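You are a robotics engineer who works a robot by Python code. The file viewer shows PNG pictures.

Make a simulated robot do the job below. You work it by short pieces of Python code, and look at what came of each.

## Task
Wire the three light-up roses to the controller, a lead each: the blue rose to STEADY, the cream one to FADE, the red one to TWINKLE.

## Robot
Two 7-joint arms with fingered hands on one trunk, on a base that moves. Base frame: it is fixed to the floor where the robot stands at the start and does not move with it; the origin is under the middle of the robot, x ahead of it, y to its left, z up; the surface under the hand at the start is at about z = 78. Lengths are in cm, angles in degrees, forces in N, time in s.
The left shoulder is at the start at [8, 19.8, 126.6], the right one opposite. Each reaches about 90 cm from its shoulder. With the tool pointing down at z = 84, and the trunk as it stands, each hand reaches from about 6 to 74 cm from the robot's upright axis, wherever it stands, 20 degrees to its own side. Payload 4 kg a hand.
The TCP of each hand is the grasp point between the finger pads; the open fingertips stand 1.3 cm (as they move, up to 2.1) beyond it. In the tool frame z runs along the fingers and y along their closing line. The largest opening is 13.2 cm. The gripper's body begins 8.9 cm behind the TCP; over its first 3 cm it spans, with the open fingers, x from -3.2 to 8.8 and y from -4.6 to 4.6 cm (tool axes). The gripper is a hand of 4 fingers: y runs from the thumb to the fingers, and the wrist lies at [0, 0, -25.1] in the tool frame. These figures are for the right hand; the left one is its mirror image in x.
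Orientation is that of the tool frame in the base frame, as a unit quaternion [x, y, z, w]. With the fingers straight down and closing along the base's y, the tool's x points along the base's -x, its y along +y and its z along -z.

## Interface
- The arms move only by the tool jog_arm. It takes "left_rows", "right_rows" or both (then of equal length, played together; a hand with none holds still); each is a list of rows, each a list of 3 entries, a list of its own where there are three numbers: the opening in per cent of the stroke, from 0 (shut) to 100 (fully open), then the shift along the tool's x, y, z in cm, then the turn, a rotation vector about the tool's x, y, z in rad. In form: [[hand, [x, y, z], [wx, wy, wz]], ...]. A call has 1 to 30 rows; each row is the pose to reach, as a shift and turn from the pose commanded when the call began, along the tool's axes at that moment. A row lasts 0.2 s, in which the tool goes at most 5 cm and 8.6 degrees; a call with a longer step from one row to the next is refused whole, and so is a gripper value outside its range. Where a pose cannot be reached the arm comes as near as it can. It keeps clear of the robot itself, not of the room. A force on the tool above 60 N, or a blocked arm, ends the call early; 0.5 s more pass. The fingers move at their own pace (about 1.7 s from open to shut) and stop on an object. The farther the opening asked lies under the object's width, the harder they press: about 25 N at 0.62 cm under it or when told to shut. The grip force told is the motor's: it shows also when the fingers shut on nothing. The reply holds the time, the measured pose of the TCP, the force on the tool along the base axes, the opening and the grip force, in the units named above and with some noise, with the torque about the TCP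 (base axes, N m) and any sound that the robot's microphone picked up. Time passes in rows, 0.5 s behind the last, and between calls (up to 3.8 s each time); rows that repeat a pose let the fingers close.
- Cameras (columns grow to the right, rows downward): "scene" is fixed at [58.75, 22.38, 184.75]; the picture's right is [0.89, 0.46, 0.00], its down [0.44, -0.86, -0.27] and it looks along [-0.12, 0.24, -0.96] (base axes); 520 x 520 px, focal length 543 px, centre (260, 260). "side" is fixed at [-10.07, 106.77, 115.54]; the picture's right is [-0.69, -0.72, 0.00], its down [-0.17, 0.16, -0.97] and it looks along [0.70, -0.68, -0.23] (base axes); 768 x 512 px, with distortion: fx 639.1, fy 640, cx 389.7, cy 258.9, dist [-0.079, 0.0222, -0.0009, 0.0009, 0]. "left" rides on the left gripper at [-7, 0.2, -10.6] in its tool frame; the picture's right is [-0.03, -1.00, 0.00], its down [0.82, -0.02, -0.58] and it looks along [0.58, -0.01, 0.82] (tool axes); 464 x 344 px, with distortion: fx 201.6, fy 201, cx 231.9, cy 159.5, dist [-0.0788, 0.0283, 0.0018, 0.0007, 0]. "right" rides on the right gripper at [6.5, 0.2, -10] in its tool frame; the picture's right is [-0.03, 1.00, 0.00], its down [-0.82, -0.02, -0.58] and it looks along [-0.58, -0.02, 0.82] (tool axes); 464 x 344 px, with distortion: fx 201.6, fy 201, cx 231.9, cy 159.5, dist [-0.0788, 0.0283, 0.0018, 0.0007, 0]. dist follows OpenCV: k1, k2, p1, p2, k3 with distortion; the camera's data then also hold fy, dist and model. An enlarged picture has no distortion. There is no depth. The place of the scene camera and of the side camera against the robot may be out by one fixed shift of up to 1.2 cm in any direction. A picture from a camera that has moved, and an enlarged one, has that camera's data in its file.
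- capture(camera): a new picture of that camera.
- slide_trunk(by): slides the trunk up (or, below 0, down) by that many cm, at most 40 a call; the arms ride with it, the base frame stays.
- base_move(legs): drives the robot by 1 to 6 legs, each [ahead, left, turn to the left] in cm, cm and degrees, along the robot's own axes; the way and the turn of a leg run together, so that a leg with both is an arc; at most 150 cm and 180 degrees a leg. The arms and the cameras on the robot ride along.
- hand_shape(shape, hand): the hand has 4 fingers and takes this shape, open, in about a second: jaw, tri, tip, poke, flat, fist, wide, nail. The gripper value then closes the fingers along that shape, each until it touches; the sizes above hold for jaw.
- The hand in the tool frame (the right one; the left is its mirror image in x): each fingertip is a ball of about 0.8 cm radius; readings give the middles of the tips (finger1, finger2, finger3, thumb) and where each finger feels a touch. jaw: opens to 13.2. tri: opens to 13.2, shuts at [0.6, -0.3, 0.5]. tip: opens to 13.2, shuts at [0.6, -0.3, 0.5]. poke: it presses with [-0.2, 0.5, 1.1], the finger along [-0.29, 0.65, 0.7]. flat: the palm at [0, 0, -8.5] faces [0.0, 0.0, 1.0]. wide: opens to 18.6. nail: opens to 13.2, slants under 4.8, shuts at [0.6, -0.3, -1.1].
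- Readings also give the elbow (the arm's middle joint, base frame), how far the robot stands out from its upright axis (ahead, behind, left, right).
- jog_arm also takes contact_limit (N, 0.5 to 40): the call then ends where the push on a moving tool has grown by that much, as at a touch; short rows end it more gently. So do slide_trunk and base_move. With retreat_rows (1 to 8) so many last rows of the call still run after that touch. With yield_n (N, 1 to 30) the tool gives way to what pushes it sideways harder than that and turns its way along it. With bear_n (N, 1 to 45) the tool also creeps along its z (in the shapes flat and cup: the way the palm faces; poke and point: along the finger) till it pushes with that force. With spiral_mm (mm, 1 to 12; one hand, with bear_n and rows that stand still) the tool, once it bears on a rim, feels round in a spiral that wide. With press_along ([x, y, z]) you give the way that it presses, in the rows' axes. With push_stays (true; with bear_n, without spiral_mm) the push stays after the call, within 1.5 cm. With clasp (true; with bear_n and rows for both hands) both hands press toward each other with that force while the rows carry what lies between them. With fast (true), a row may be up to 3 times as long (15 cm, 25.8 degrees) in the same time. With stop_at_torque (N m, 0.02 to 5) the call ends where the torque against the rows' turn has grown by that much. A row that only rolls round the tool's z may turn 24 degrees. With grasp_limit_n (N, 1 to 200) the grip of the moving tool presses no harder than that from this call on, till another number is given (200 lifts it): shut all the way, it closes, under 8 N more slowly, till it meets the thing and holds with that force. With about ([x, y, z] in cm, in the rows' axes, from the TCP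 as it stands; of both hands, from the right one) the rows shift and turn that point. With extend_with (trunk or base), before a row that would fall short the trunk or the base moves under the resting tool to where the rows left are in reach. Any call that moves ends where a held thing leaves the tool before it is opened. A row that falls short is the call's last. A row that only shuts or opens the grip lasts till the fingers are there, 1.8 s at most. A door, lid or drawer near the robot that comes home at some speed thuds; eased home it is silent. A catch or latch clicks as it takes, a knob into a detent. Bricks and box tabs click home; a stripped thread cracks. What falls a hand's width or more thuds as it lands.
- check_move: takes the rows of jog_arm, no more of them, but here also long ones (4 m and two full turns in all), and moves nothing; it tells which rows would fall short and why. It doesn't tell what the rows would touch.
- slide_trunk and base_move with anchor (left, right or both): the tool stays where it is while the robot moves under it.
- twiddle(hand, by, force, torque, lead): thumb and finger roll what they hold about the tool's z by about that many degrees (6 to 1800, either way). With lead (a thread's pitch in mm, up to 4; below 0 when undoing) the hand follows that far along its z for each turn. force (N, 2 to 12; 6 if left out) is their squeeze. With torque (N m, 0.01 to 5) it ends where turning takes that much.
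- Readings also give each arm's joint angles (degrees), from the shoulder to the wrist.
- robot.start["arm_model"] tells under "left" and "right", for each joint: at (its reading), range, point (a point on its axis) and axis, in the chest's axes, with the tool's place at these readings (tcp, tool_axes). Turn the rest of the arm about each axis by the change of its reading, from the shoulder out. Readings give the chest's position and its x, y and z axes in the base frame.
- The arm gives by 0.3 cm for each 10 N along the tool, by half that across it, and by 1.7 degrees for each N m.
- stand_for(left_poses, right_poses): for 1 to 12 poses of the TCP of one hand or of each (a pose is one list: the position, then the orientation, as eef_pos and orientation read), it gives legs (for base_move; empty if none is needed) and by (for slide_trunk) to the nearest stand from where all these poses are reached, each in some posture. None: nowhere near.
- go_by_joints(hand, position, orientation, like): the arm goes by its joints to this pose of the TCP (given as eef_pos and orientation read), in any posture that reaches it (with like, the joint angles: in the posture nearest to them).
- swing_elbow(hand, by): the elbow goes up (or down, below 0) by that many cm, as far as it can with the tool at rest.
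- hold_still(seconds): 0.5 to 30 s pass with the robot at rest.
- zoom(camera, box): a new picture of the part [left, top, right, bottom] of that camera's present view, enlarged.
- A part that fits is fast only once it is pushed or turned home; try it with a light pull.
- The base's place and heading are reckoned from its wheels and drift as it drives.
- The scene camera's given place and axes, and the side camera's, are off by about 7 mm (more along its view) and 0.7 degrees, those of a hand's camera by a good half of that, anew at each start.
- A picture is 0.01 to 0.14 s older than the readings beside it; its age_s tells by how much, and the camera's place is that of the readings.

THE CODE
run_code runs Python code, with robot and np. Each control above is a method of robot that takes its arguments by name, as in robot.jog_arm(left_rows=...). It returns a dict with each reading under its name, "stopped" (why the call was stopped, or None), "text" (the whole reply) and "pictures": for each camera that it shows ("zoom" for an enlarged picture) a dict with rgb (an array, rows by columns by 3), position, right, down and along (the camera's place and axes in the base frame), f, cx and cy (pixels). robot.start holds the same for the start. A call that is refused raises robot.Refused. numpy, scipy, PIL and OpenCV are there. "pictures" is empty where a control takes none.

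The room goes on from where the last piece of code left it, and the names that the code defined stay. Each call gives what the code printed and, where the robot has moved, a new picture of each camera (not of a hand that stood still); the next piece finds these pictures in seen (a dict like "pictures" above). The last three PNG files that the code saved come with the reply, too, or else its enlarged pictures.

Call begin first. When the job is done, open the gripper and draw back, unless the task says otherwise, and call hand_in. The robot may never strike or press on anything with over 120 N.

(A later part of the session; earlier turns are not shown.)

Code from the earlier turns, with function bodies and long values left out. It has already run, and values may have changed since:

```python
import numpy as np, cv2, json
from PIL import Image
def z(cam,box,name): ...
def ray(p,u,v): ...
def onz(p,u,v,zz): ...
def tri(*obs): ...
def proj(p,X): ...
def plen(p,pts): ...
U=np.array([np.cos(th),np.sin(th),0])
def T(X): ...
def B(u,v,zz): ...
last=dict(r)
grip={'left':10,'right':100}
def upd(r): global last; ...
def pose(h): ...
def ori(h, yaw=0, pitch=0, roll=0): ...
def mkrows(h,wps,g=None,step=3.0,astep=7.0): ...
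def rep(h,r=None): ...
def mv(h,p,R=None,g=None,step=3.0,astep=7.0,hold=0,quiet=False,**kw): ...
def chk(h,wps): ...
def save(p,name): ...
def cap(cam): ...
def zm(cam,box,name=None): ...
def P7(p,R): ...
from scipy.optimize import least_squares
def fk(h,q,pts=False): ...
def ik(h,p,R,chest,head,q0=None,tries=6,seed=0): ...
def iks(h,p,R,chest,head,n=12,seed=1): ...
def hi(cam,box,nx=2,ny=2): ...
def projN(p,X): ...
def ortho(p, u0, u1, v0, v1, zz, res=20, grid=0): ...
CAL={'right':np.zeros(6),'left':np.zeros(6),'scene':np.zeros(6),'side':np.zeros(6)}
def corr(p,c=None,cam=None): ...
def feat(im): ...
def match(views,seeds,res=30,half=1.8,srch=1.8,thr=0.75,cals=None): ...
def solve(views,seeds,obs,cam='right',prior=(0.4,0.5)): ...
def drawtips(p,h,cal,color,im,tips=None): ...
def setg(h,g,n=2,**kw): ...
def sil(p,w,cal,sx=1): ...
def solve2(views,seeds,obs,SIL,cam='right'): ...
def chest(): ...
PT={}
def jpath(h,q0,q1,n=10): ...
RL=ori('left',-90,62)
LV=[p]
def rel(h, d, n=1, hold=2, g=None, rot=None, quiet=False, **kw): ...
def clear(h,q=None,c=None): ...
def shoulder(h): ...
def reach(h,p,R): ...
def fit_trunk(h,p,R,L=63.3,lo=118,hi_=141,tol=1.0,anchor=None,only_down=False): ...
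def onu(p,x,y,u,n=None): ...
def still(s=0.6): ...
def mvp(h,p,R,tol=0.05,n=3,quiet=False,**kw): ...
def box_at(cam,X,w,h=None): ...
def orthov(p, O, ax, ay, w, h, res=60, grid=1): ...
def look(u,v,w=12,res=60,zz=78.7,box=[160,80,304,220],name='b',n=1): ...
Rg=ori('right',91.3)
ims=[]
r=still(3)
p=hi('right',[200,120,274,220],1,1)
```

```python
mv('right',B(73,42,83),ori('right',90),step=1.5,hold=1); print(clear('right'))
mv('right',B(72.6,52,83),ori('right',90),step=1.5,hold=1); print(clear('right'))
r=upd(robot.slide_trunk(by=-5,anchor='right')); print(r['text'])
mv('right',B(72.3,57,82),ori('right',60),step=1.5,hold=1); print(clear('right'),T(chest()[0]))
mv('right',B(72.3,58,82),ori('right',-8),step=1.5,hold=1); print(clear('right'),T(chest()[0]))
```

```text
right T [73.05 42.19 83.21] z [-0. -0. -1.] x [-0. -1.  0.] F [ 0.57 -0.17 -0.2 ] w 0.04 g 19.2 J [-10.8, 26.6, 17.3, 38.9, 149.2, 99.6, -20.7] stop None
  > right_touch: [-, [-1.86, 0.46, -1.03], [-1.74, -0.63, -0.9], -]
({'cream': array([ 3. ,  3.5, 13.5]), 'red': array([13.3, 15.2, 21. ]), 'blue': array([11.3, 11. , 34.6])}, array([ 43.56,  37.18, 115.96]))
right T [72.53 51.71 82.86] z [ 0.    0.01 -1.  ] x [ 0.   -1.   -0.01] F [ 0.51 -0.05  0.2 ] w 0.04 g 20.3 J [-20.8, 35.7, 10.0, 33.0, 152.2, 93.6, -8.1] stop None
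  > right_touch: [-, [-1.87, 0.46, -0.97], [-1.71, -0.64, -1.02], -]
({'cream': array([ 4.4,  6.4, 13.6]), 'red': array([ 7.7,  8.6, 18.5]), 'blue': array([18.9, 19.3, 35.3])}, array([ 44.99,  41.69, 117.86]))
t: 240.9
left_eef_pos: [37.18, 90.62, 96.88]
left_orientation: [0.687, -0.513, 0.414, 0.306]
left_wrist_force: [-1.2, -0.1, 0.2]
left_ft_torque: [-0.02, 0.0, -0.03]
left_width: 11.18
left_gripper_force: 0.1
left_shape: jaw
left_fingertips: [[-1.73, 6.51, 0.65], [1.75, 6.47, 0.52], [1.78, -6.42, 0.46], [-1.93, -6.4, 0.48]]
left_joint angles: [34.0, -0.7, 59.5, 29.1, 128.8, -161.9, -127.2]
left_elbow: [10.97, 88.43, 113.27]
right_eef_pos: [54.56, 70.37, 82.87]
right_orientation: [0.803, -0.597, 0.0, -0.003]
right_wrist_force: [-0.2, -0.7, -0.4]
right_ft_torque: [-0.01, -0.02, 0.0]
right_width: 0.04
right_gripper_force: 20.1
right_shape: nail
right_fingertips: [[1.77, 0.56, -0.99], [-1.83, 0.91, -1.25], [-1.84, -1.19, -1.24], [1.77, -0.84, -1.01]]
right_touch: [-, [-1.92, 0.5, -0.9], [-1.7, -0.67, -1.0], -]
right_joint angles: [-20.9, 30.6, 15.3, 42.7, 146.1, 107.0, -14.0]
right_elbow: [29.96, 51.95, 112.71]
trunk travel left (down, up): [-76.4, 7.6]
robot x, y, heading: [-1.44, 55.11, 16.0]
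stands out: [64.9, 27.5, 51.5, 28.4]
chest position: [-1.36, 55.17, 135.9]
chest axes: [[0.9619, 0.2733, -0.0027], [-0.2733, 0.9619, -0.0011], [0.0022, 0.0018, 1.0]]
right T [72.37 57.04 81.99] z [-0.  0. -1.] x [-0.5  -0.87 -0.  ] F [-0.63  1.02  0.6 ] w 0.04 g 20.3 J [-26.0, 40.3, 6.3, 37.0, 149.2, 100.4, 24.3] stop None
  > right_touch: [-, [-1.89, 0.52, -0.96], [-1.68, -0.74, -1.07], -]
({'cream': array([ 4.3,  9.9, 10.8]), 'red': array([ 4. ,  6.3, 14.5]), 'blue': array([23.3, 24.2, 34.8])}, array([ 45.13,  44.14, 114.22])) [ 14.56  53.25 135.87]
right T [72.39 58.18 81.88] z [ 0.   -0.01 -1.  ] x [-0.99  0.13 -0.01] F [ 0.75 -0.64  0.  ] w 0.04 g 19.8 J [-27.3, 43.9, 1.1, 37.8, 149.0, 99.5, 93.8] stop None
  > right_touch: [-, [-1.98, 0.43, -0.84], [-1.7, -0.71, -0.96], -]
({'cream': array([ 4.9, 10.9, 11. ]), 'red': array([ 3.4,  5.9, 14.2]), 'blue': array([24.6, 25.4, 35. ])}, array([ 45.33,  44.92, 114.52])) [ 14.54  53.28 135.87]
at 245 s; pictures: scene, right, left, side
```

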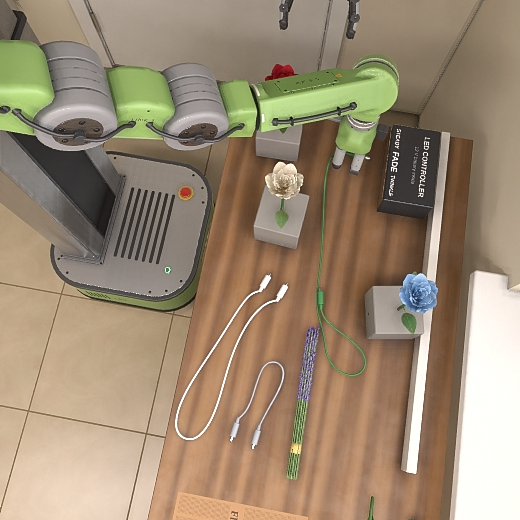

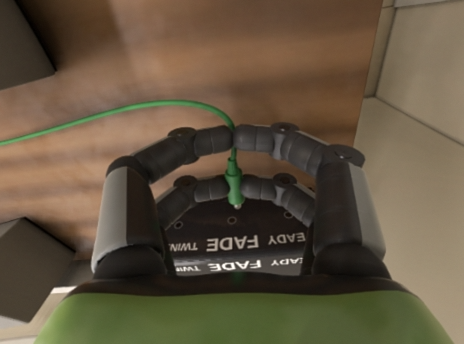

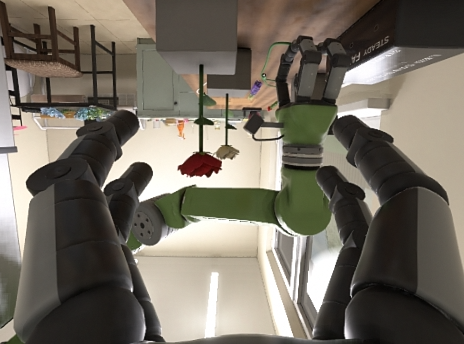

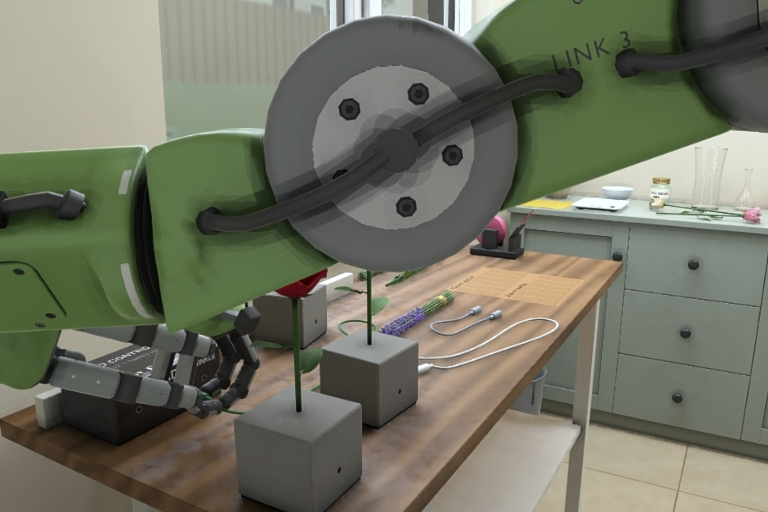

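```python
r=upd(robot.slide_trunk(by=-6,anchor='right')); print(clear('right'),T(chest()[0])); rep('left')
Ri=ori('right',-8)
mv('right',B(73.3,61.9,81),Ri,step=1.5,hold=1); print(clear('right'),T(chest()[0]))
r=upd(robot.slide_trunk(by=-6,anchor='right')); print(clear('right'),T(chest()[0])); rep('left')
mvp('right',B(73.6,61.9,80.5),Ri); print(clear('right'),T(chest()[0]))
chk('right',[(B(76.8,61.9,80.4),Ri)])
```

```text
({'cream': array([ 2.3, 11. ,  7.4]), 'red': array([ 1.8,  6. , 11.4]), 'blue': array([24.6, 25.4, 33.9])}, array([ 44.62,  44.6 , 108.22])) [ 14.59  53.34 130.25]
left T [61.7  76.12 90.88] z [ 0.   -0.88 -0.47] x [-0.   -0.47  0.88] F [ 0.61 -0.39 -0.1 ] w 11.18 g 0.1 J [34.0, -0.2, 57.9, 30.4, 129.3, -162.3, -126.6] stop None
right T [73.3  61.97 81.  ] z [-0.01 -0.   -1.  ] x [-0.99  0.14  0.01] F [0.06 0.19 0.6 ] w 0.04 g 20.0 J [-30.0, 52.0, -2.0, 36.1, 147.3, 104.3, 94.4] stop None
  > right_touch: [-, [-2.04, 0.55, -0.89], [-1.69, -0.76, -0.85], -]
({'cream': array([ 5.1, 14.7,  8.5]), 'red': array([ 1.7,  6.8, 10.4]), 'blue': array([27. , 28.6, 34. ])}, array([ 46.85,  47.26, 111.98])) [ 14.6   53.39 130.27]
({'cream': array([ 2.4, 14.6,  5.3]), 'red': array([-0.5,  6.8,  7.9]), 'blue': array([26.7, 28.5, 33. ])}, array([ 46.37,  46.93, 105.89])) [ 14.54  53.35 124.66]
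left T [61.59 76.05 85.05] z [ 0.   -0.88 -0.47] x [-0.   -0.47  0.88] F [ 0.09 -0.76 -1.1 ] w 11.18 g 0.1 J [34.0, 0.0, 56.5, 31.9, 129.5, -162.5, -126.3] stop None
right T [73.54 61.84 80.54] z [-0. -0. -1.] x [-0.99  0.14  0.  ] F [ 0.07 -0.12 -0.4 ] w 0.04 g 20.0 J [-29.9, 48.7, 2.3, 45.9, 139.5, 119.3, 86.6] stop None
  > right_mean force: [0.26, -0.36, -0.09]
  > right_touch: [-, [-1.95, 0.5, -0.92], [-1.64, -0.66, -0.82], -]
({'cream': array([ 2.4, 14.6,  5.3]), 'red': array([-0.7,  6.9,  7.9]), 'blue': array([26.7, 28.5, 33. ])}, array([ 46.38,  46.95, 105.91])) [ 14.53  53.36 124.68]
every row is in reach
right fingertips at the last pose, as now bent (base frame): [[53.9, 81.7, 81.4], [57.4, 82.7, 81.6], [57.7, 80.6, 81.6], [54.1, 80.4, 81.4]]
at 253 s; pictures: scene, right, left, side
```

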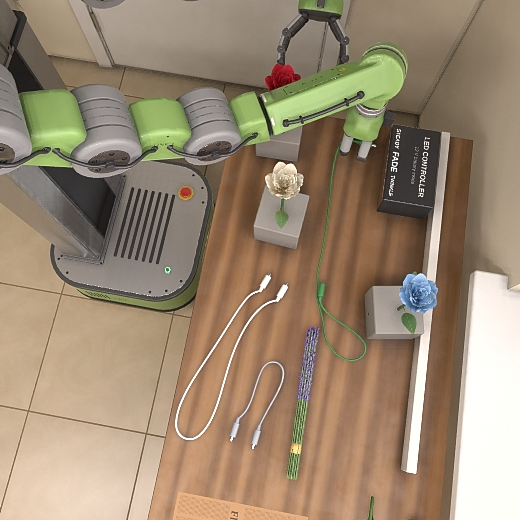

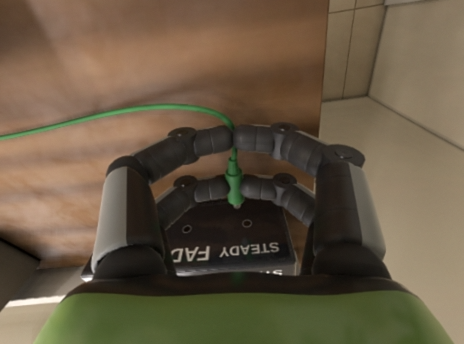

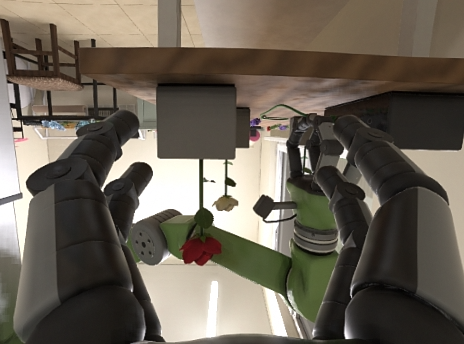

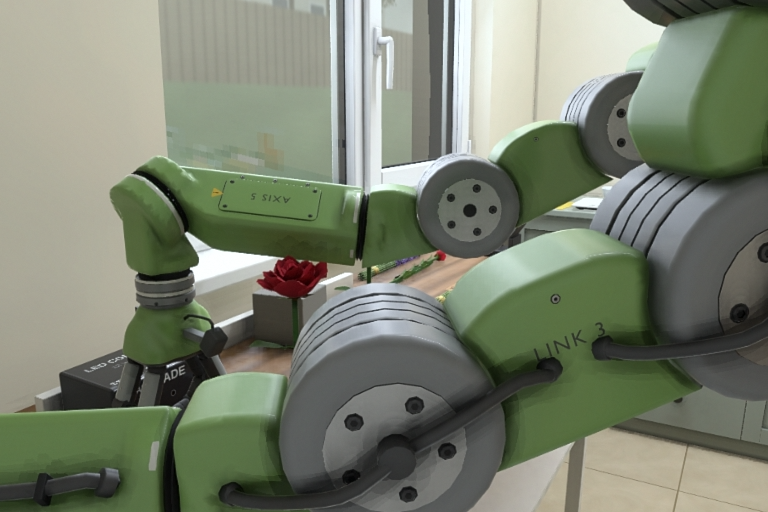

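```python
r=upd(robot.swing_elbow(hand='right',by=4)); rep('right',r); print(clear('right'),T(chest()[0]))
mv('left',B(74.5,75,85.5),RL,hold=2); rep('right'); print(clear('right'),T(chest()[0]))
def plugviews(X=None,wl=78,left=True):
    still(0.5)
    P,R=pose('right'); X=P+R.apply([-2.3,0,-1]) if X is None else X
    a=hi('right',[195,135,275,240],1,2)
    b=hi('left',box_at('left',X,wl),1,1) if left else None
    return a,b
a,b=plugviews(); save(a,'a'); save(b,'b')
```

```text
right T [73.58 61.85 80.53] z [-0. -0. -1.] x [-0.99  0.14  0.  ] F [-0.16  0.15  0.1 ] w 0.04 g 20.2 J [-29.9, 48.7, 2.7, 42.7, 141.8, 115.0, 88.9] stop None
  > right_touch: [-, [-1.92, 0.56, -0.89], [-1.64, -0.61, -0.88], -]
({'cream': array([ 2.9, 14.7,  5.9]), 'red': array([-0.2,  7. ,  8.3]), 'blue': array([26.7, 28.5, 33.2])}, array([ 46.5 ,  47.  , 107.39])) [ 14.59  53.38 126.05]
left T [74.51 74.69 85.51] z [-0.   -0.88 -0.47] x [ 0.   -0.47  0.88] F [ 0.23 -0.28  0.2 ] w 11.18 g 0.1 J [25.8, 46.1, 9.2, 22.2, 104.8, -132.8, -154.7] stop None
  > left_mean force: [0.36, 0.18, -0.2]
right T [73.55 61.84 80.54] z [-0. -0. -1.] x [-0.99  0.14  0.  ] F [0.66 0.11 0.4 ] w 0.04 g 20.3 J [-29.9, 48.3, 3.1, 43.1, 141.5, 115.6, 88.6] stop None
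({'cream': array([ 2.9, 14.7,  5.8]), 'red': array([-0.2,  7. ,  8.2]), 'blue': array([26.7, 28.5, 33.1])}, array([ 46.55,  46.99, 107.25])) [ 14.72  53.4  126.  ]
at 257 s; pictures: scene, left, side, a.png, b.png
```

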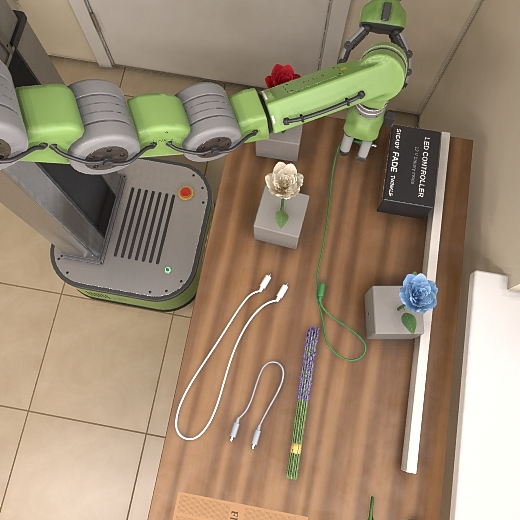

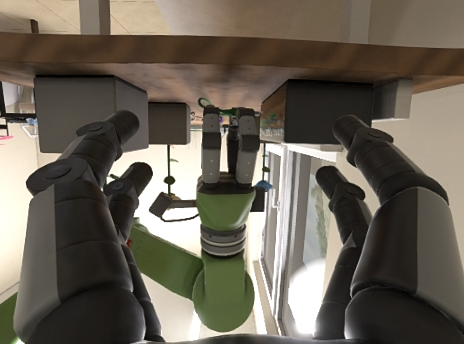

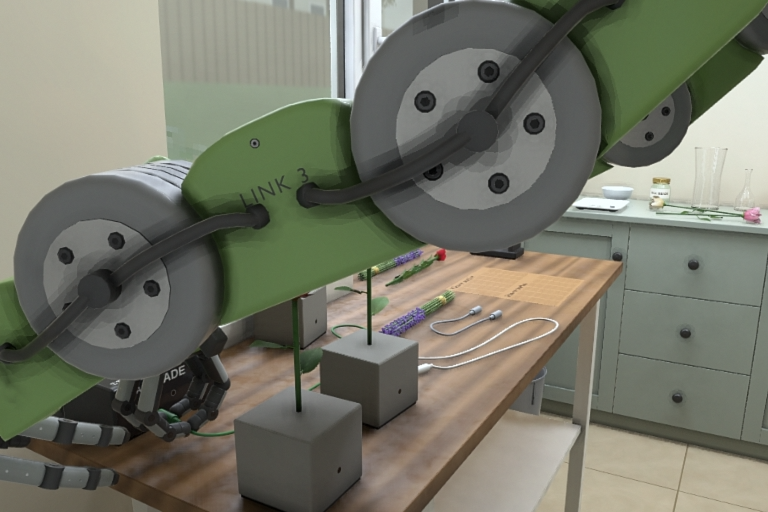

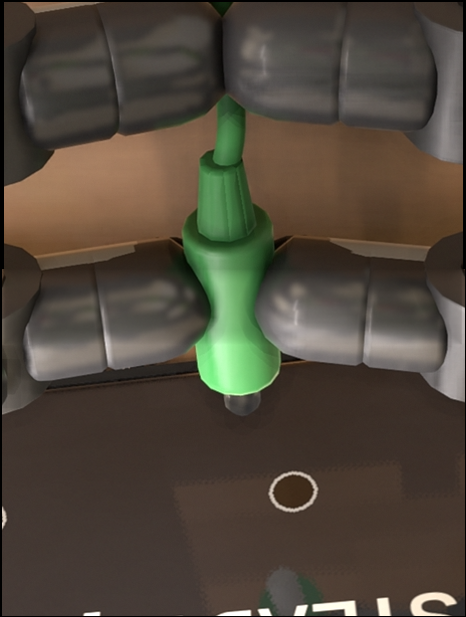

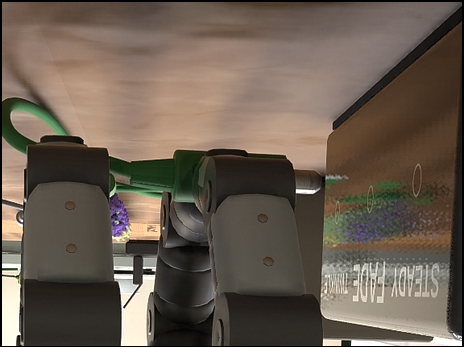

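```python
def fitcam(items,c0,prior=(0.4,0.4,1.5,0.5,0.5,0.5),sils=[]):
    def f(x):
        r=[]
        for p,px,X in items:
            q=corr(p,x); o,d=ray(q,*px); e=X-o; r+=list((e-d*(e@d))/0.06)
        for p,s in sils:
            q=corr(p,x)
            for Xb,px in s:
                o,d=ray(q,*px); e=Xb-o; r.append((np.linalg.norm(e-d*(e@d))-0.83)/0.12)
        return np.r_[r,x/np.array(prior)]
    o=least_squares(f,c0,loss='soft_l1'); print('cal',o.x,'res',(np.linalg.norm(o.fun[:3*len(items)].reshape(-1,3),axis=1)*.06).round(2)); return o.x
A=corr(a)
Xs=onu(A,293.5,491.5,79.75); print('socket by right',T(Xs))
LI=[(b,(418,181),PT['steady']),(b,(371,199),PT['fade']),(b,(338,211),PT['twinkle']),
    (LV[0],(788,55),PT['steady']),(LV[0],(682,151),PT['fade']),(LV[0],(622,203),PT['twinkle']),(LV[1],(765,234),PT['fade']),(LV[1],(663,271),PT['twinkle'])]
# fingertip balls in the first left picture (opening 10.15)
Pl,Rl=LV[0]['pose']
for px,t in [((147,363),[-1.8,5.9,.5]),((717,377),[-1.8,-5.9,.5]),((187,502),[1.8,5.9,.5]),((668,511),[1.8,-5.9,.5])]: LI.append((LV[0],px,Pl+Rl.apply(t)))
CAL['left']=fitcam(LI,np.zeros(6))
Bc=corr(b)
print('socket tri',*[T(x) if i==0 else x for i,x in enumerate(tri((A,293.5,491.5),(Bc,418,181)))])
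pts={}
for k,(x,y) in {'relief':((221,160),(131,174)),'back':((228,240),(176,176)),'tip':((242,404),(320,181))}.items():
    X,e=tri((A,*x),(Bc,*y)); pts[k]=X; P,R=a['pose']; print(k,T(X),e,R.inv().apply(X-P))
d=T(pts['tip']-pts['relief']); print(d,'yaw',np.degrees(np.arctan2(d[1],d[0])),'pitch',np.degrees(np.arcsin(d[2]/np.linalg.norm(d))))
```

```text
socket by right [79.75 61.66 81.44]
cal [-0.25 -0.18  0.55  0.06 -0.13 -0.22] res [0.15 0.06 0.05 0.16 0.05 0.09 0.04 0.11 0.02 0.07 0.04 0.04]
socket tri [79.88 61.66 81.4 ] [0.05, 0.05]
relief [73.18 61.6  81.47] [0.0, 0.0] [ 0.35 -0.31 -0.94]
back [74.3  61.49 81.53] [0.08, 0.08] [-0.77 -0.26 -1.  ]
tip [77.66 61.17 81.43] [0.03, 0.03] [-4.14 -0.11 -0.9 ]
[ 4.48 -0.43 -0.04] yaw -5.50481287587268 pitch -0.5268774565740886
at 257 s; pictures: none, as the robot has not moved
```

```python
tip=np.array([-4.14,-0.11,-0.9]); Ri=ori('right',-2.5)
S0=B(79.8,61.67,81.42)
mvp('right',S0-0.5*U-Ri.apply(tip),Ri,step=0.6)
a,b=plugviews(); save(a,'a'); save(b,'b')
P,R=a['pose']; print(T(P+R.apply(tip)),projN(corr(a),P+R.apply(tip)),projN(corr(a),S0),projN(corr(b),P+R.apply(tip)),projN(corr(b),S0))
```

```text
right T [75.31 61.99 80.4 ] z [-0.   -0.01 -1.  ] x [-1.    0.05  0.  ] F [-0.17  0.47  0.1 ] w 0.04 g 19.8 J [-29.3, 56.4, -1.7, 34.5, 144.9, 108.3, 86.6] stop None
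  > right_mean force: [0.3, 0.26, -0.13]
  > right_touch: [-, [-1.94, 0.59, -0.86], [-1.63, -0.66, -0.86], -]
[79.44 61.69 81.31] [245.71 403.58] [246.23 425.64] [323.17 180.86] [337.92 186.27]
at 261 s; pictures: scene, right, side, a.png, b.png
```

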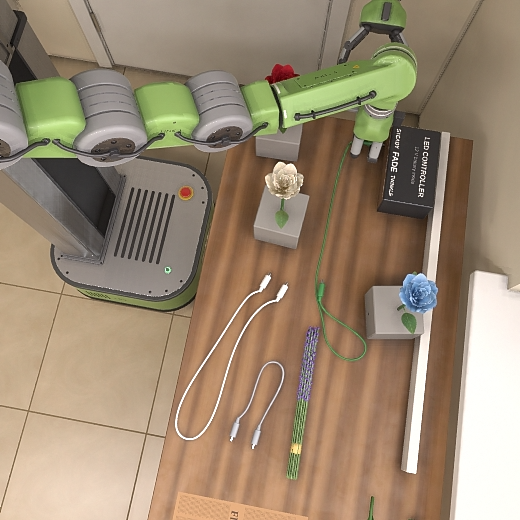

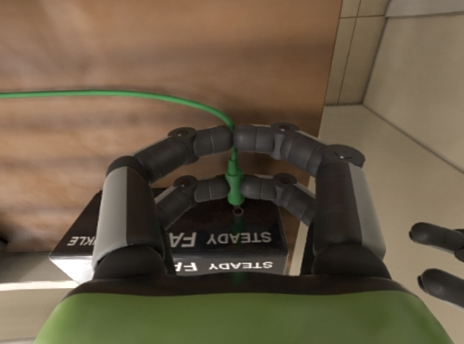

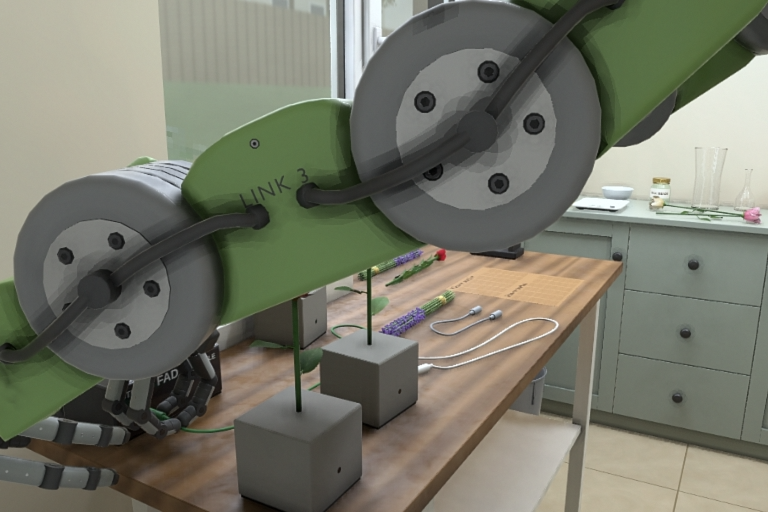

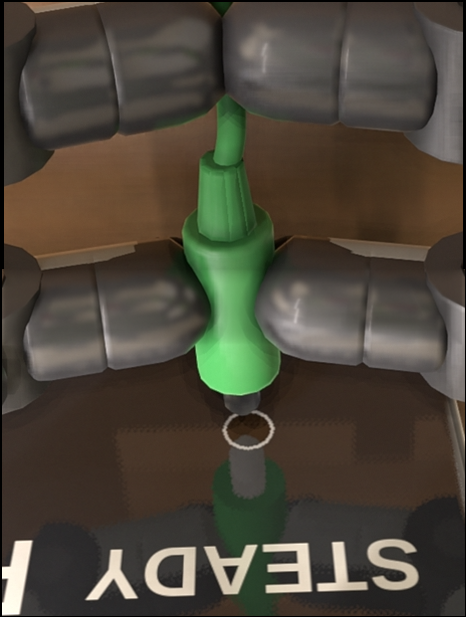

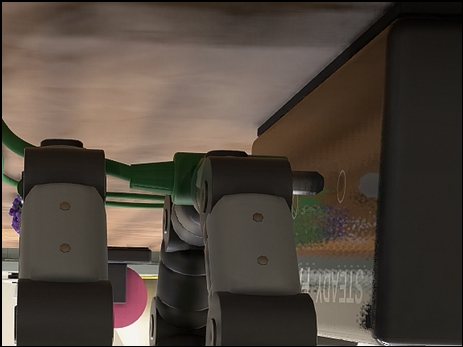

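```python
r=rel('right',[0,0.06,0.09],1,3,quiet=True); P0=pose('right')[0]; print(T(P0))
def push(d,steps,dirv=(1,0,0),fmax=10,h='right'):
    for i in range(steps):
        r=rel(h,np.array(dirv)*d,2,3,quiet=True)
        F=T(last.get(h+'_mean force',last[h+'_wrist_force']))
        ex=[l for l in r['text'].split('\n') if not any(l.startswith(s) for s in ('t:','left','right','trunk travel','robot x','stands out','chest'))]
        print(i,T(pose(h)[0]),'F',F,'g',last[h+'_gripper_force'],ex,r['stopped'] or '')
        if np.linalg.norm(F)>fmax or r['stopped']: break
push(0.2,6,fmax=7)
a,b=plugviews(); save(a,'a'); save(b,'b')
```

```text
[75.3  61.98 80.48]
0 [75.49 62.16 80.47] F [ 0.01 -0.1  -0.01] g 19.6 [] 
1 [75.46 62.07 80.45] F [ 0.06 -0.13 -0.11] g 20.3 [] 
2 [75.78 61.98 80.51] F [-0.18  0.27 -0.44] g 20.4 [] 
3 [75.89 62.11 80.55] F [-2.39 -0.53  0.41] g 20.0 [] 
4 [76.04 61.92 80.51] F [-3.83  0.36  0.43] g 19.9 [] 
5 [76.08 62.1  80.46] F [-5.69 -0.09  1.3 ] g 19.9 []
at 270 s; pictures: scene, right, side, a.png, b.png
```

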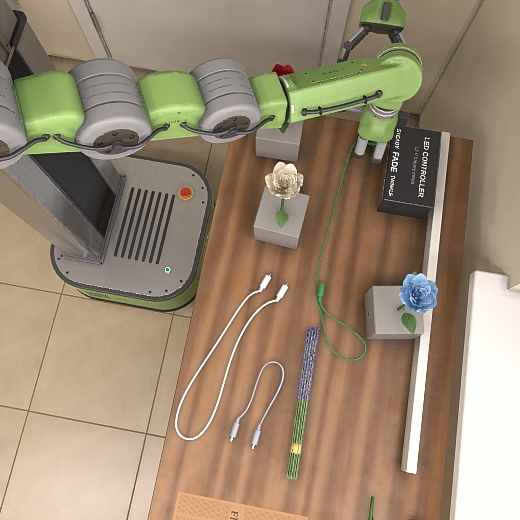

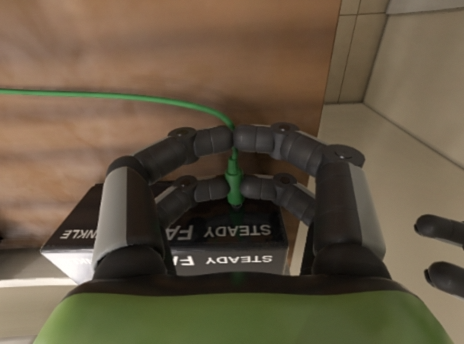

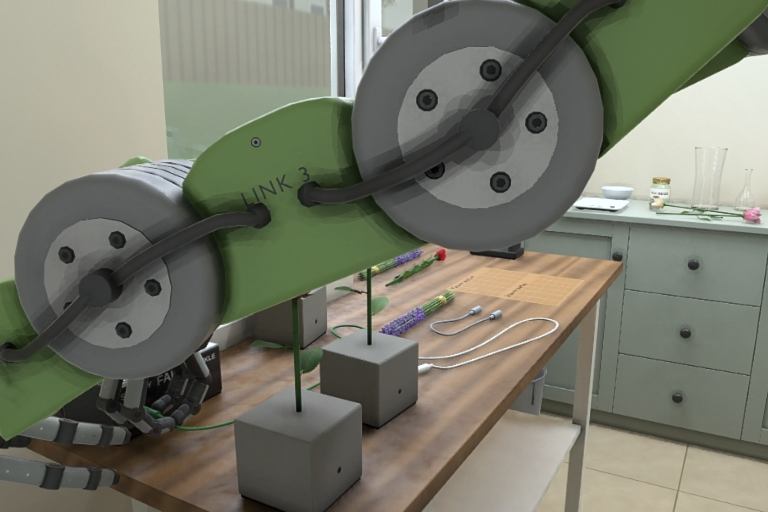

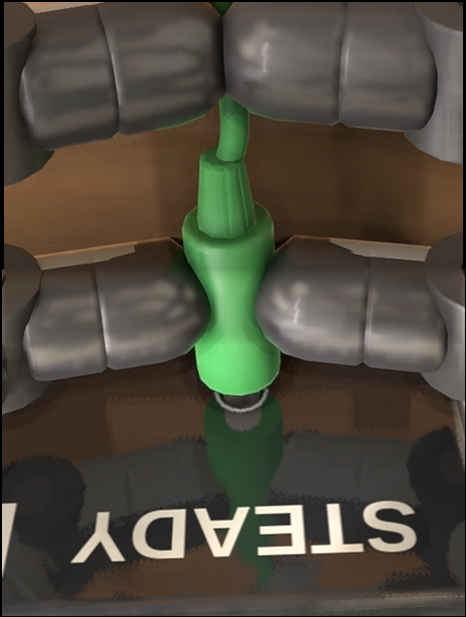

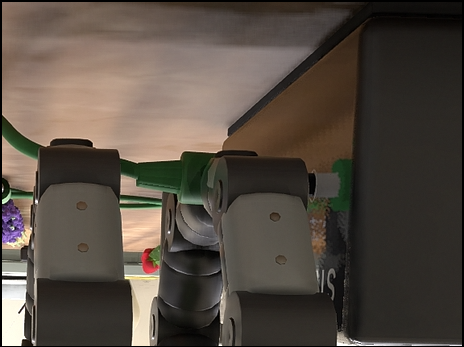

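```python
push(0.2,6,fmax=13)
a,b=plugviews(); save(a,'a'); save(b,'b')
```

```text
0 [76.28 62.03 80.33] F [-8.81  0.87  0.68] g 20.5 [] 
1 [76.43 62.   80.42] F [-7.36  1.89 -0.11] g 20.5 [] 
2 [76.5  62.09 80.57] F [-8.11  1.96 -0.92] g 20.0 [] 
3 [76.51 62.08 80.58] F [-8.11  1.96 -0.92] g 20.4 [] 
4 [76.72 62.02 80.75] F [-6.31  3.17 -0.88] g 19.7 [] 
5 [76.72 62.02 80.79] F [-6.31  3.17 -0.88] g 19.4 []
at 276 s; pictures: scene, right, side, a.png, b.png
```

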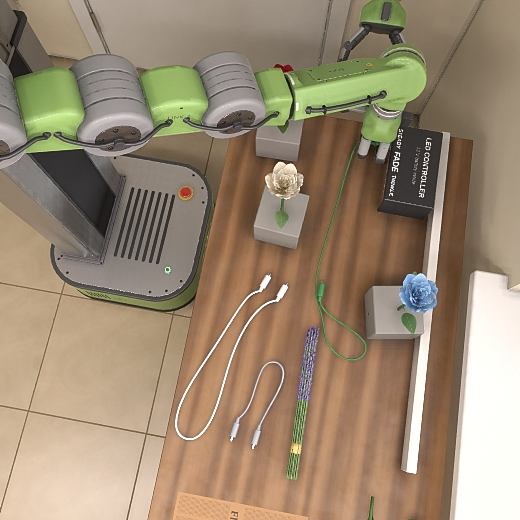

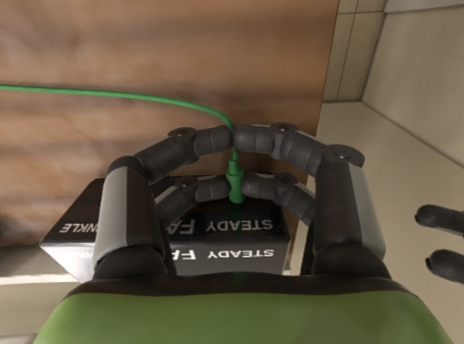

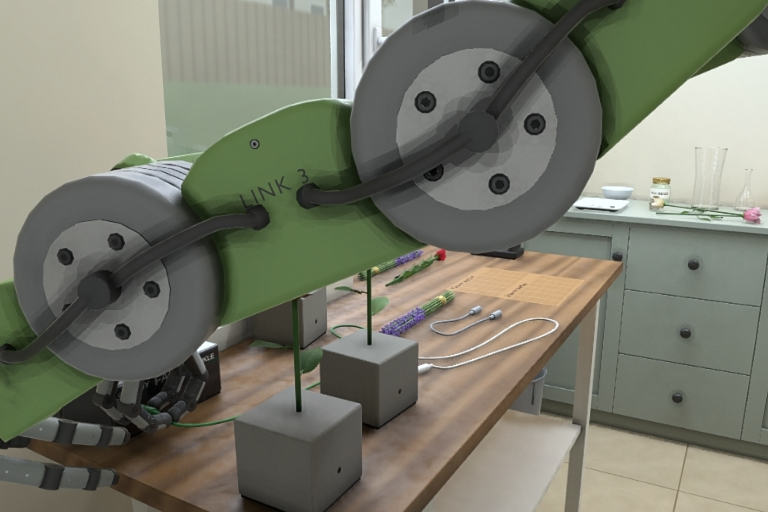

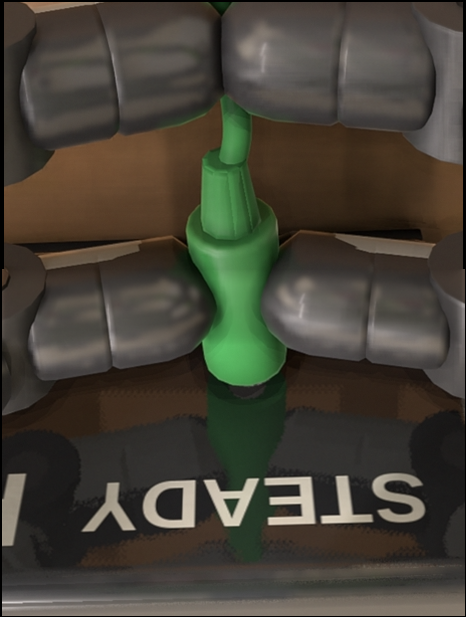

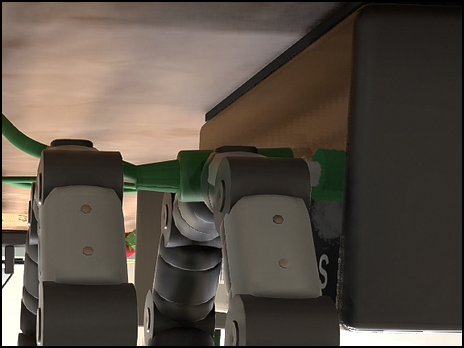

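```python
r=still(1); print(r['text'])
zm('scene',[350,110,470,230],'a')
q=hi('left',[240,60,440,170],2,1); save(q,'b')
print(np.linalg.norm(reach('right',*pose('right'))))
```

```text
t: 277.0
left_eef_pos: [49.92, 93.06, 85.42]
left_orientation: [0.688, -0.511, 0.413, 0.307]
left_wrist_force: [-0.2, 0.6, 0.3]
left_mean force: [0.14, -0.1, -0.07]
left_ft_torque: [0.0, 0.01, 0.0]
left_width: 11.18
left_gripper_force: 0.1
left_shape: jaw
left_fingertips: [[-1.73, 6.51, 0.65], [1.75, 6.47, 0.52], [1.78, -6.42, 0.46], [-1.93, -6.4, 0.48]]
left_joint angles: [25.8, 46.2, 9.1, 22.2, 104.8, -132.8, -154.8]
left_elbow: [21.84, 94.33, 107.77]
right_eef_pos: [55.66, 81.44, 80.79]
right_orientation: [-0.121, 0.993, 0.0, -0.001]
right_wrist_force: [-5.6, 2.0, -2.9]
right_mean force: [-5.45, 1.96, -2.47]
right_ft_torque: [-0.04, 0.05, 0.1]
right_width: 0.02
right_gripper_force: 19.9
right_shape: nail
right_fingertips: [[1.82, 0.49, -1.01], [-1.73, 1.0, -1.12], [-1.81, -1.07, -1.21], [1.77, -0.84, -1.01]]
right_touch: [-, [-1.91, 0.47, -0.82], [-1.71, -0.57, -0.88], -]
right_joint angles: [-28.5, 66.9, -7.3, 22.2, 150.1, 98.1, 90.5]
right_elbow: [34.41, 60.72, 113.99]
trunk travel left (down, up): [-67.0, 17.0]
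robot x, y, heading: [-1.44, 55.11, 16.0]
stands out: [67.7, 27.5, 50.1, 28.7]
chest position: [-1.32, 55.38, 125.88]
chest axes: [[0.9619, 0.2733, -0.0031], [-0.2733, 0.9619, -0.0022], [0.0024, 0.003, 1.0]]
64.89534763935836
at 277 s; pictures: scene, side, a.png, b.png
```

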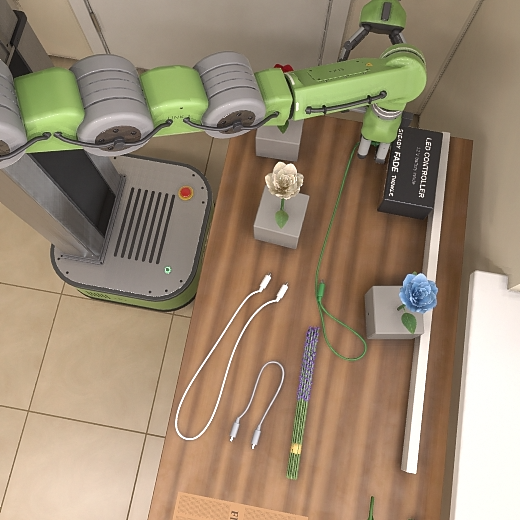

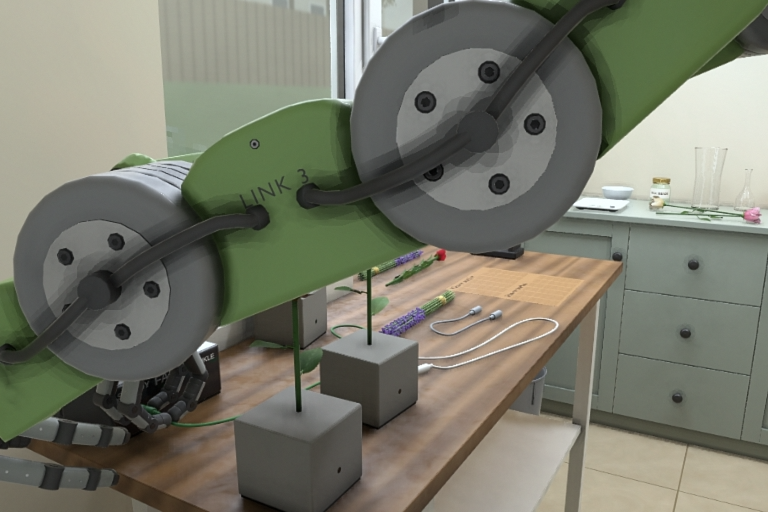

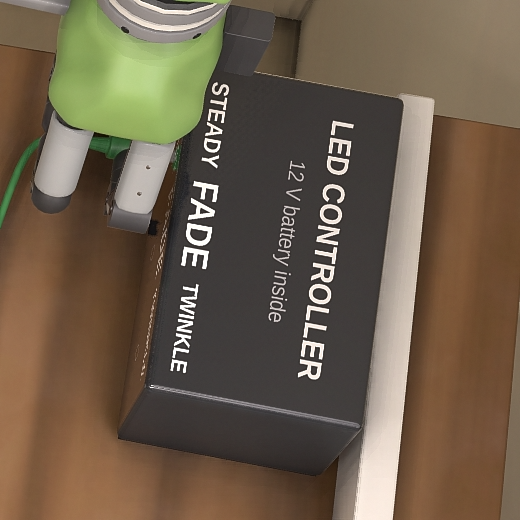

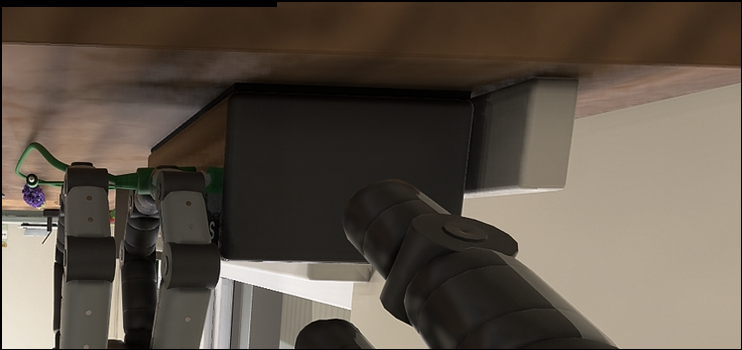

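```python
r=rel('right',[-0.2,0,-0.1],2,3)
r=upd(robot.slide_trunk(by=-3.5,anchor='both')); rep('right',r); print(clear('right'),T(chest()[0]),np.linalg.norm(reach('right',*pose('right'))))
r=still(1); rep('right',r)
a,b=plugviews(); save(a,'a'); save(b,'b')
```

```text
right T [76.72 62.01 80.79] z [ 0. -0. -1.] x [-1.    0.05 -0.  ] F [-0.36  3.66 -0.6 ] w 0.02 g 20.2 J [-28.5, 64.4, -5.3, 24.4, 149.1, 100.0, 89.7] stop None
  > right_mean force: [-2.01, 2.24, -1.39]
  > right_touch: [-, [-1.99, 0.53, -0.89], [-1.61, -0.67, -0.82], -]
right T [76.78 61.96 80.82] z [ 0. -0. -1.] x [-1.    0.05 -0.  ] F [-0.16  3.29 -1.8 ] w 0.02 g 19.7 J [-28.5, 60.8, -4.3, 35.9, 143.1, 112.6, 83.6] stop None
  > right_touch: [-, [-1.97, 0.5, -0.82], [-1.73, -0.44, -0.78], -]
({'cream': array([ 2.9, 16.5,  4.6]), 'red': array([ 1. , 10.1,  6.9]), 'blue': array([25.6, 27.7, 31.3])}, array([ 49.28,  47.72, 108.42])) [ 14.7   53.46 122.78] 63.92666590581401
right T [76.77 61.96 80.82] z [ 0. -0. -1.] x [-1.    0.05 -0.  ] F [-0.65  1.66 -1.7 ] w 0.02 g 20.7 J [-28.5, 60.9, -4.3, 35.8, 143.2, 112.5, 83.7] stop None
  > right_mean force: [-1.25, 2.79, -2.59]
  > right_touch: [-, [-1.99, 0.56, -0.82], [-1.73, -0.49, -0.73], -]
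at 281 s; pictures: scene, side, a.png, b.png
```

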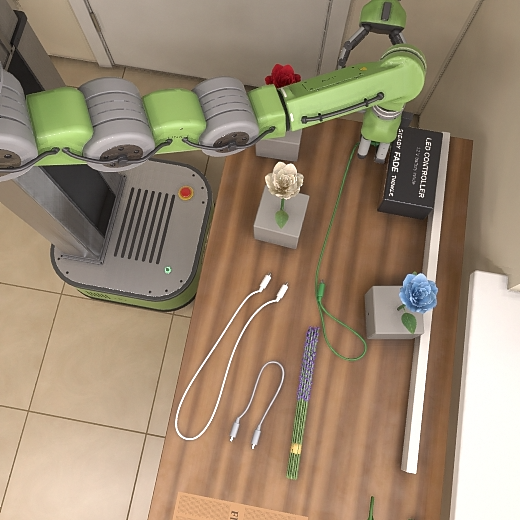

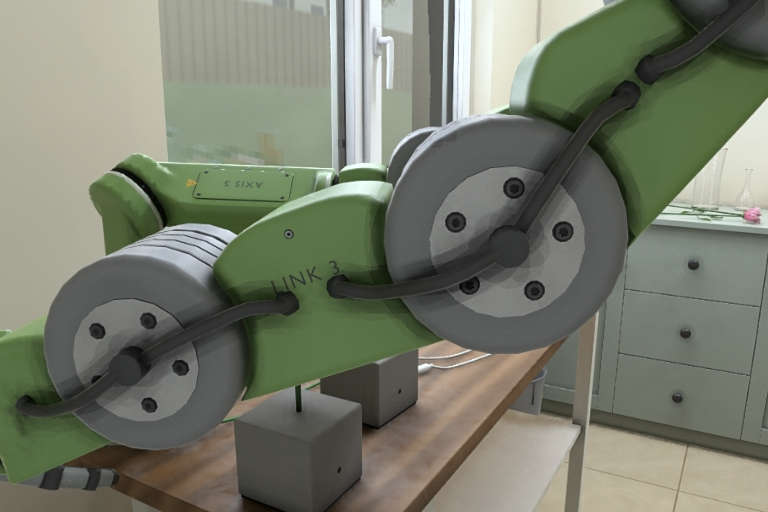

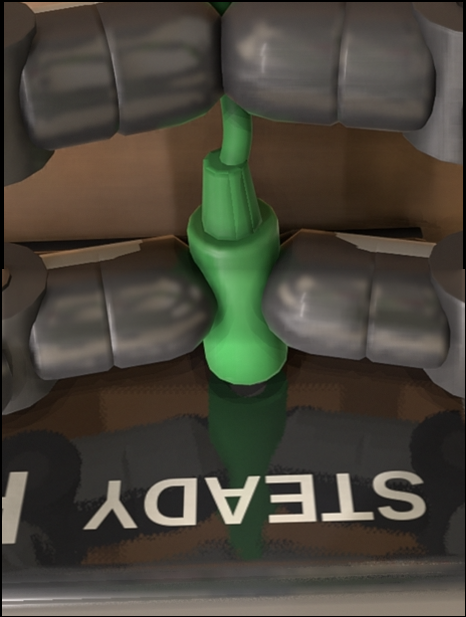

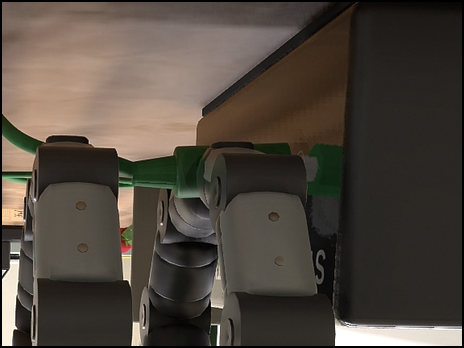

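```python
r=rel('right',[0,0.12,-0.3],2,3)
push(0.2,8,fmax=14)
a,b=plugviews(); save(a,'a'); save(b,'b')
```

```text
right T [76.68 61.97 80.51] z [ 0.01 -0.   -1.  ] x [-1.    0.05 -0.01] F [-2.95  2.35  1.4 ] w 0.02 g 20.0 J [-28.6, 61.2, -4.7, 35.4, 143.6, 111.4, 84.4] stop None
  > right_mean force: [-2.99, 0.85, 1.76]
  > right_touch: [-, [-1.99, 0.44, -0.92], [-1.7, -0.61, -0.86], -]
0 [76.68 61.98 80.49] F [-4.67  1.92  1.41] g 20.4 [] 
1 [77.02 62.03 80.34] F [-8.28  0.34  2.06] g 20.1 [] 
2 [77.04 62.07 80.46] F [-10.55  -0.53   2.52] g 20.0 ['heard: snap'] 
3 [77.25 62.17 80.49] F [-9.73 -0.95  2.97] g 20.0 [] 
4 [77.5  62.19 80.5 ] F [-10.32   0.3    4.2 ] g 20.1 [] 
5 [77.53 62.19 80.5 ] F [-15.04   1.2    3.86] g 20.5 []
at 289 s; pictures: scene, right, side, a.png, b.png
```

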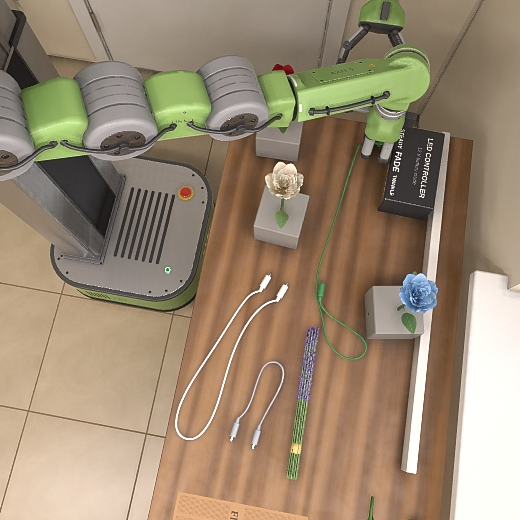

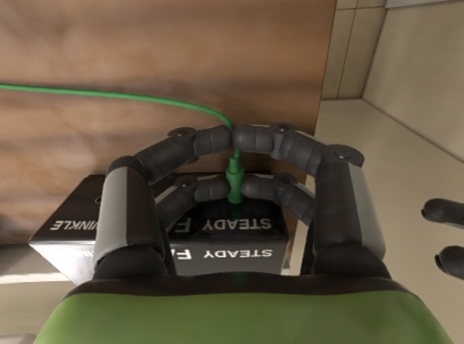

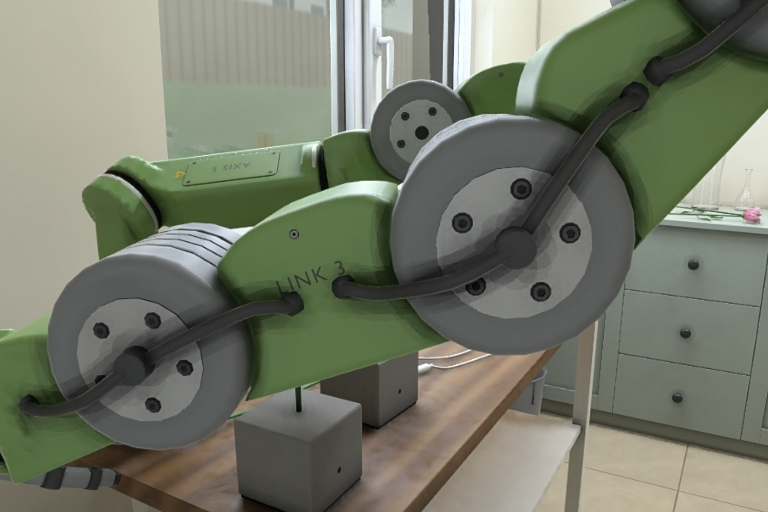

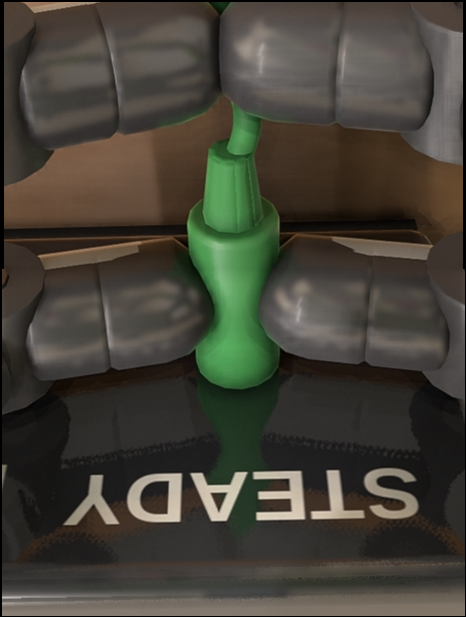

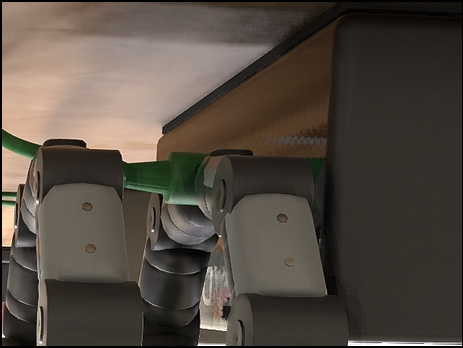

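```python
for i in range(8):
    r=rel('right',[-0.15,0,0.02],1,3,quiet=True); F=T(last['right_mean force']); print(T(pose('right')[0]),F,[l for l in r['text'].split('\n') if 'heard' in l])
    if F[0]>2.0: break
r=rel('right',[0.08,0,0],1,2)
r=setg('right',17,3); rep('right',r)
r=rel('right',[-0.5,0,3],4,2); print(clear('right'))
a=hi('right',[130,110,334,240],2,2); save(a,'a')
b=hi('left',box_at('left',B(78,61.7,81.4),100),1,1); save(b,'b')
```

```text
[77.53 62.2  80.51] [-13.22   0.02   3.72] []
[77.53 62.18 80.55] [-8.31  1.31  1.6 ] []
[77.41 62.19 80.57] [-4.2   3.27  0.51] []
[77.35 62.15 80.62] [ 1.76  3.29 -0.75] []
[77.43 62.16 80.61] [ 2.85  3.45 -1.07] []
right T [77.42 62.12 80.63] z [ 0.01  0.   -1.  ] x [-1.    0.05 -0.01] F [ 3.01  5.15 -0.5 ] w 0.02 g 20.3 J [-28.3, 64.7, -6.7, 32.2, 144.9, 109.0, 85.2] stop None
  > right_mean force: [1.41, 4.43, -0.96]
  > right_touch: [-, [-1.92, 0.46, -0.79], [-1.69, -0.47, -0.7], -]
right T [77.35 62.07 80.62] z [ 0.  0. -1.] x [-1.    0.05 -0.  ] F [-1.03  0.73  0.2 ] w 2.34 g 0.3 J [-28.3, 65.0, -6.8, 31.8, 145.0, 108.8, 85.6] stop None
  > right_mean force: [0.11, 1.43, -0.56]
right T [76.59 61.86 83.47] z [ 0.  0. -1.] x [-1.    0.05 -0.  ] F [-0.14  0.57 -0.3 ] w 2.35 g 0.1 J [-28.5, 58.1, -0.1, 40.7, 138.1, 121.6, 78.8] stop None
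  > right_mean force: [0.15, -0.32, 0.08]
({'cream': array([ 3.1, 16.2,  4.4]), 'red': array([2. , 9.9, 7. ]), 'blue': array([25.8, 27.5, 31.3])}, array([ 48.99,  47.39, 107.95]))
at 298 s; pictures: scene, right, side, a.png, b.png
```

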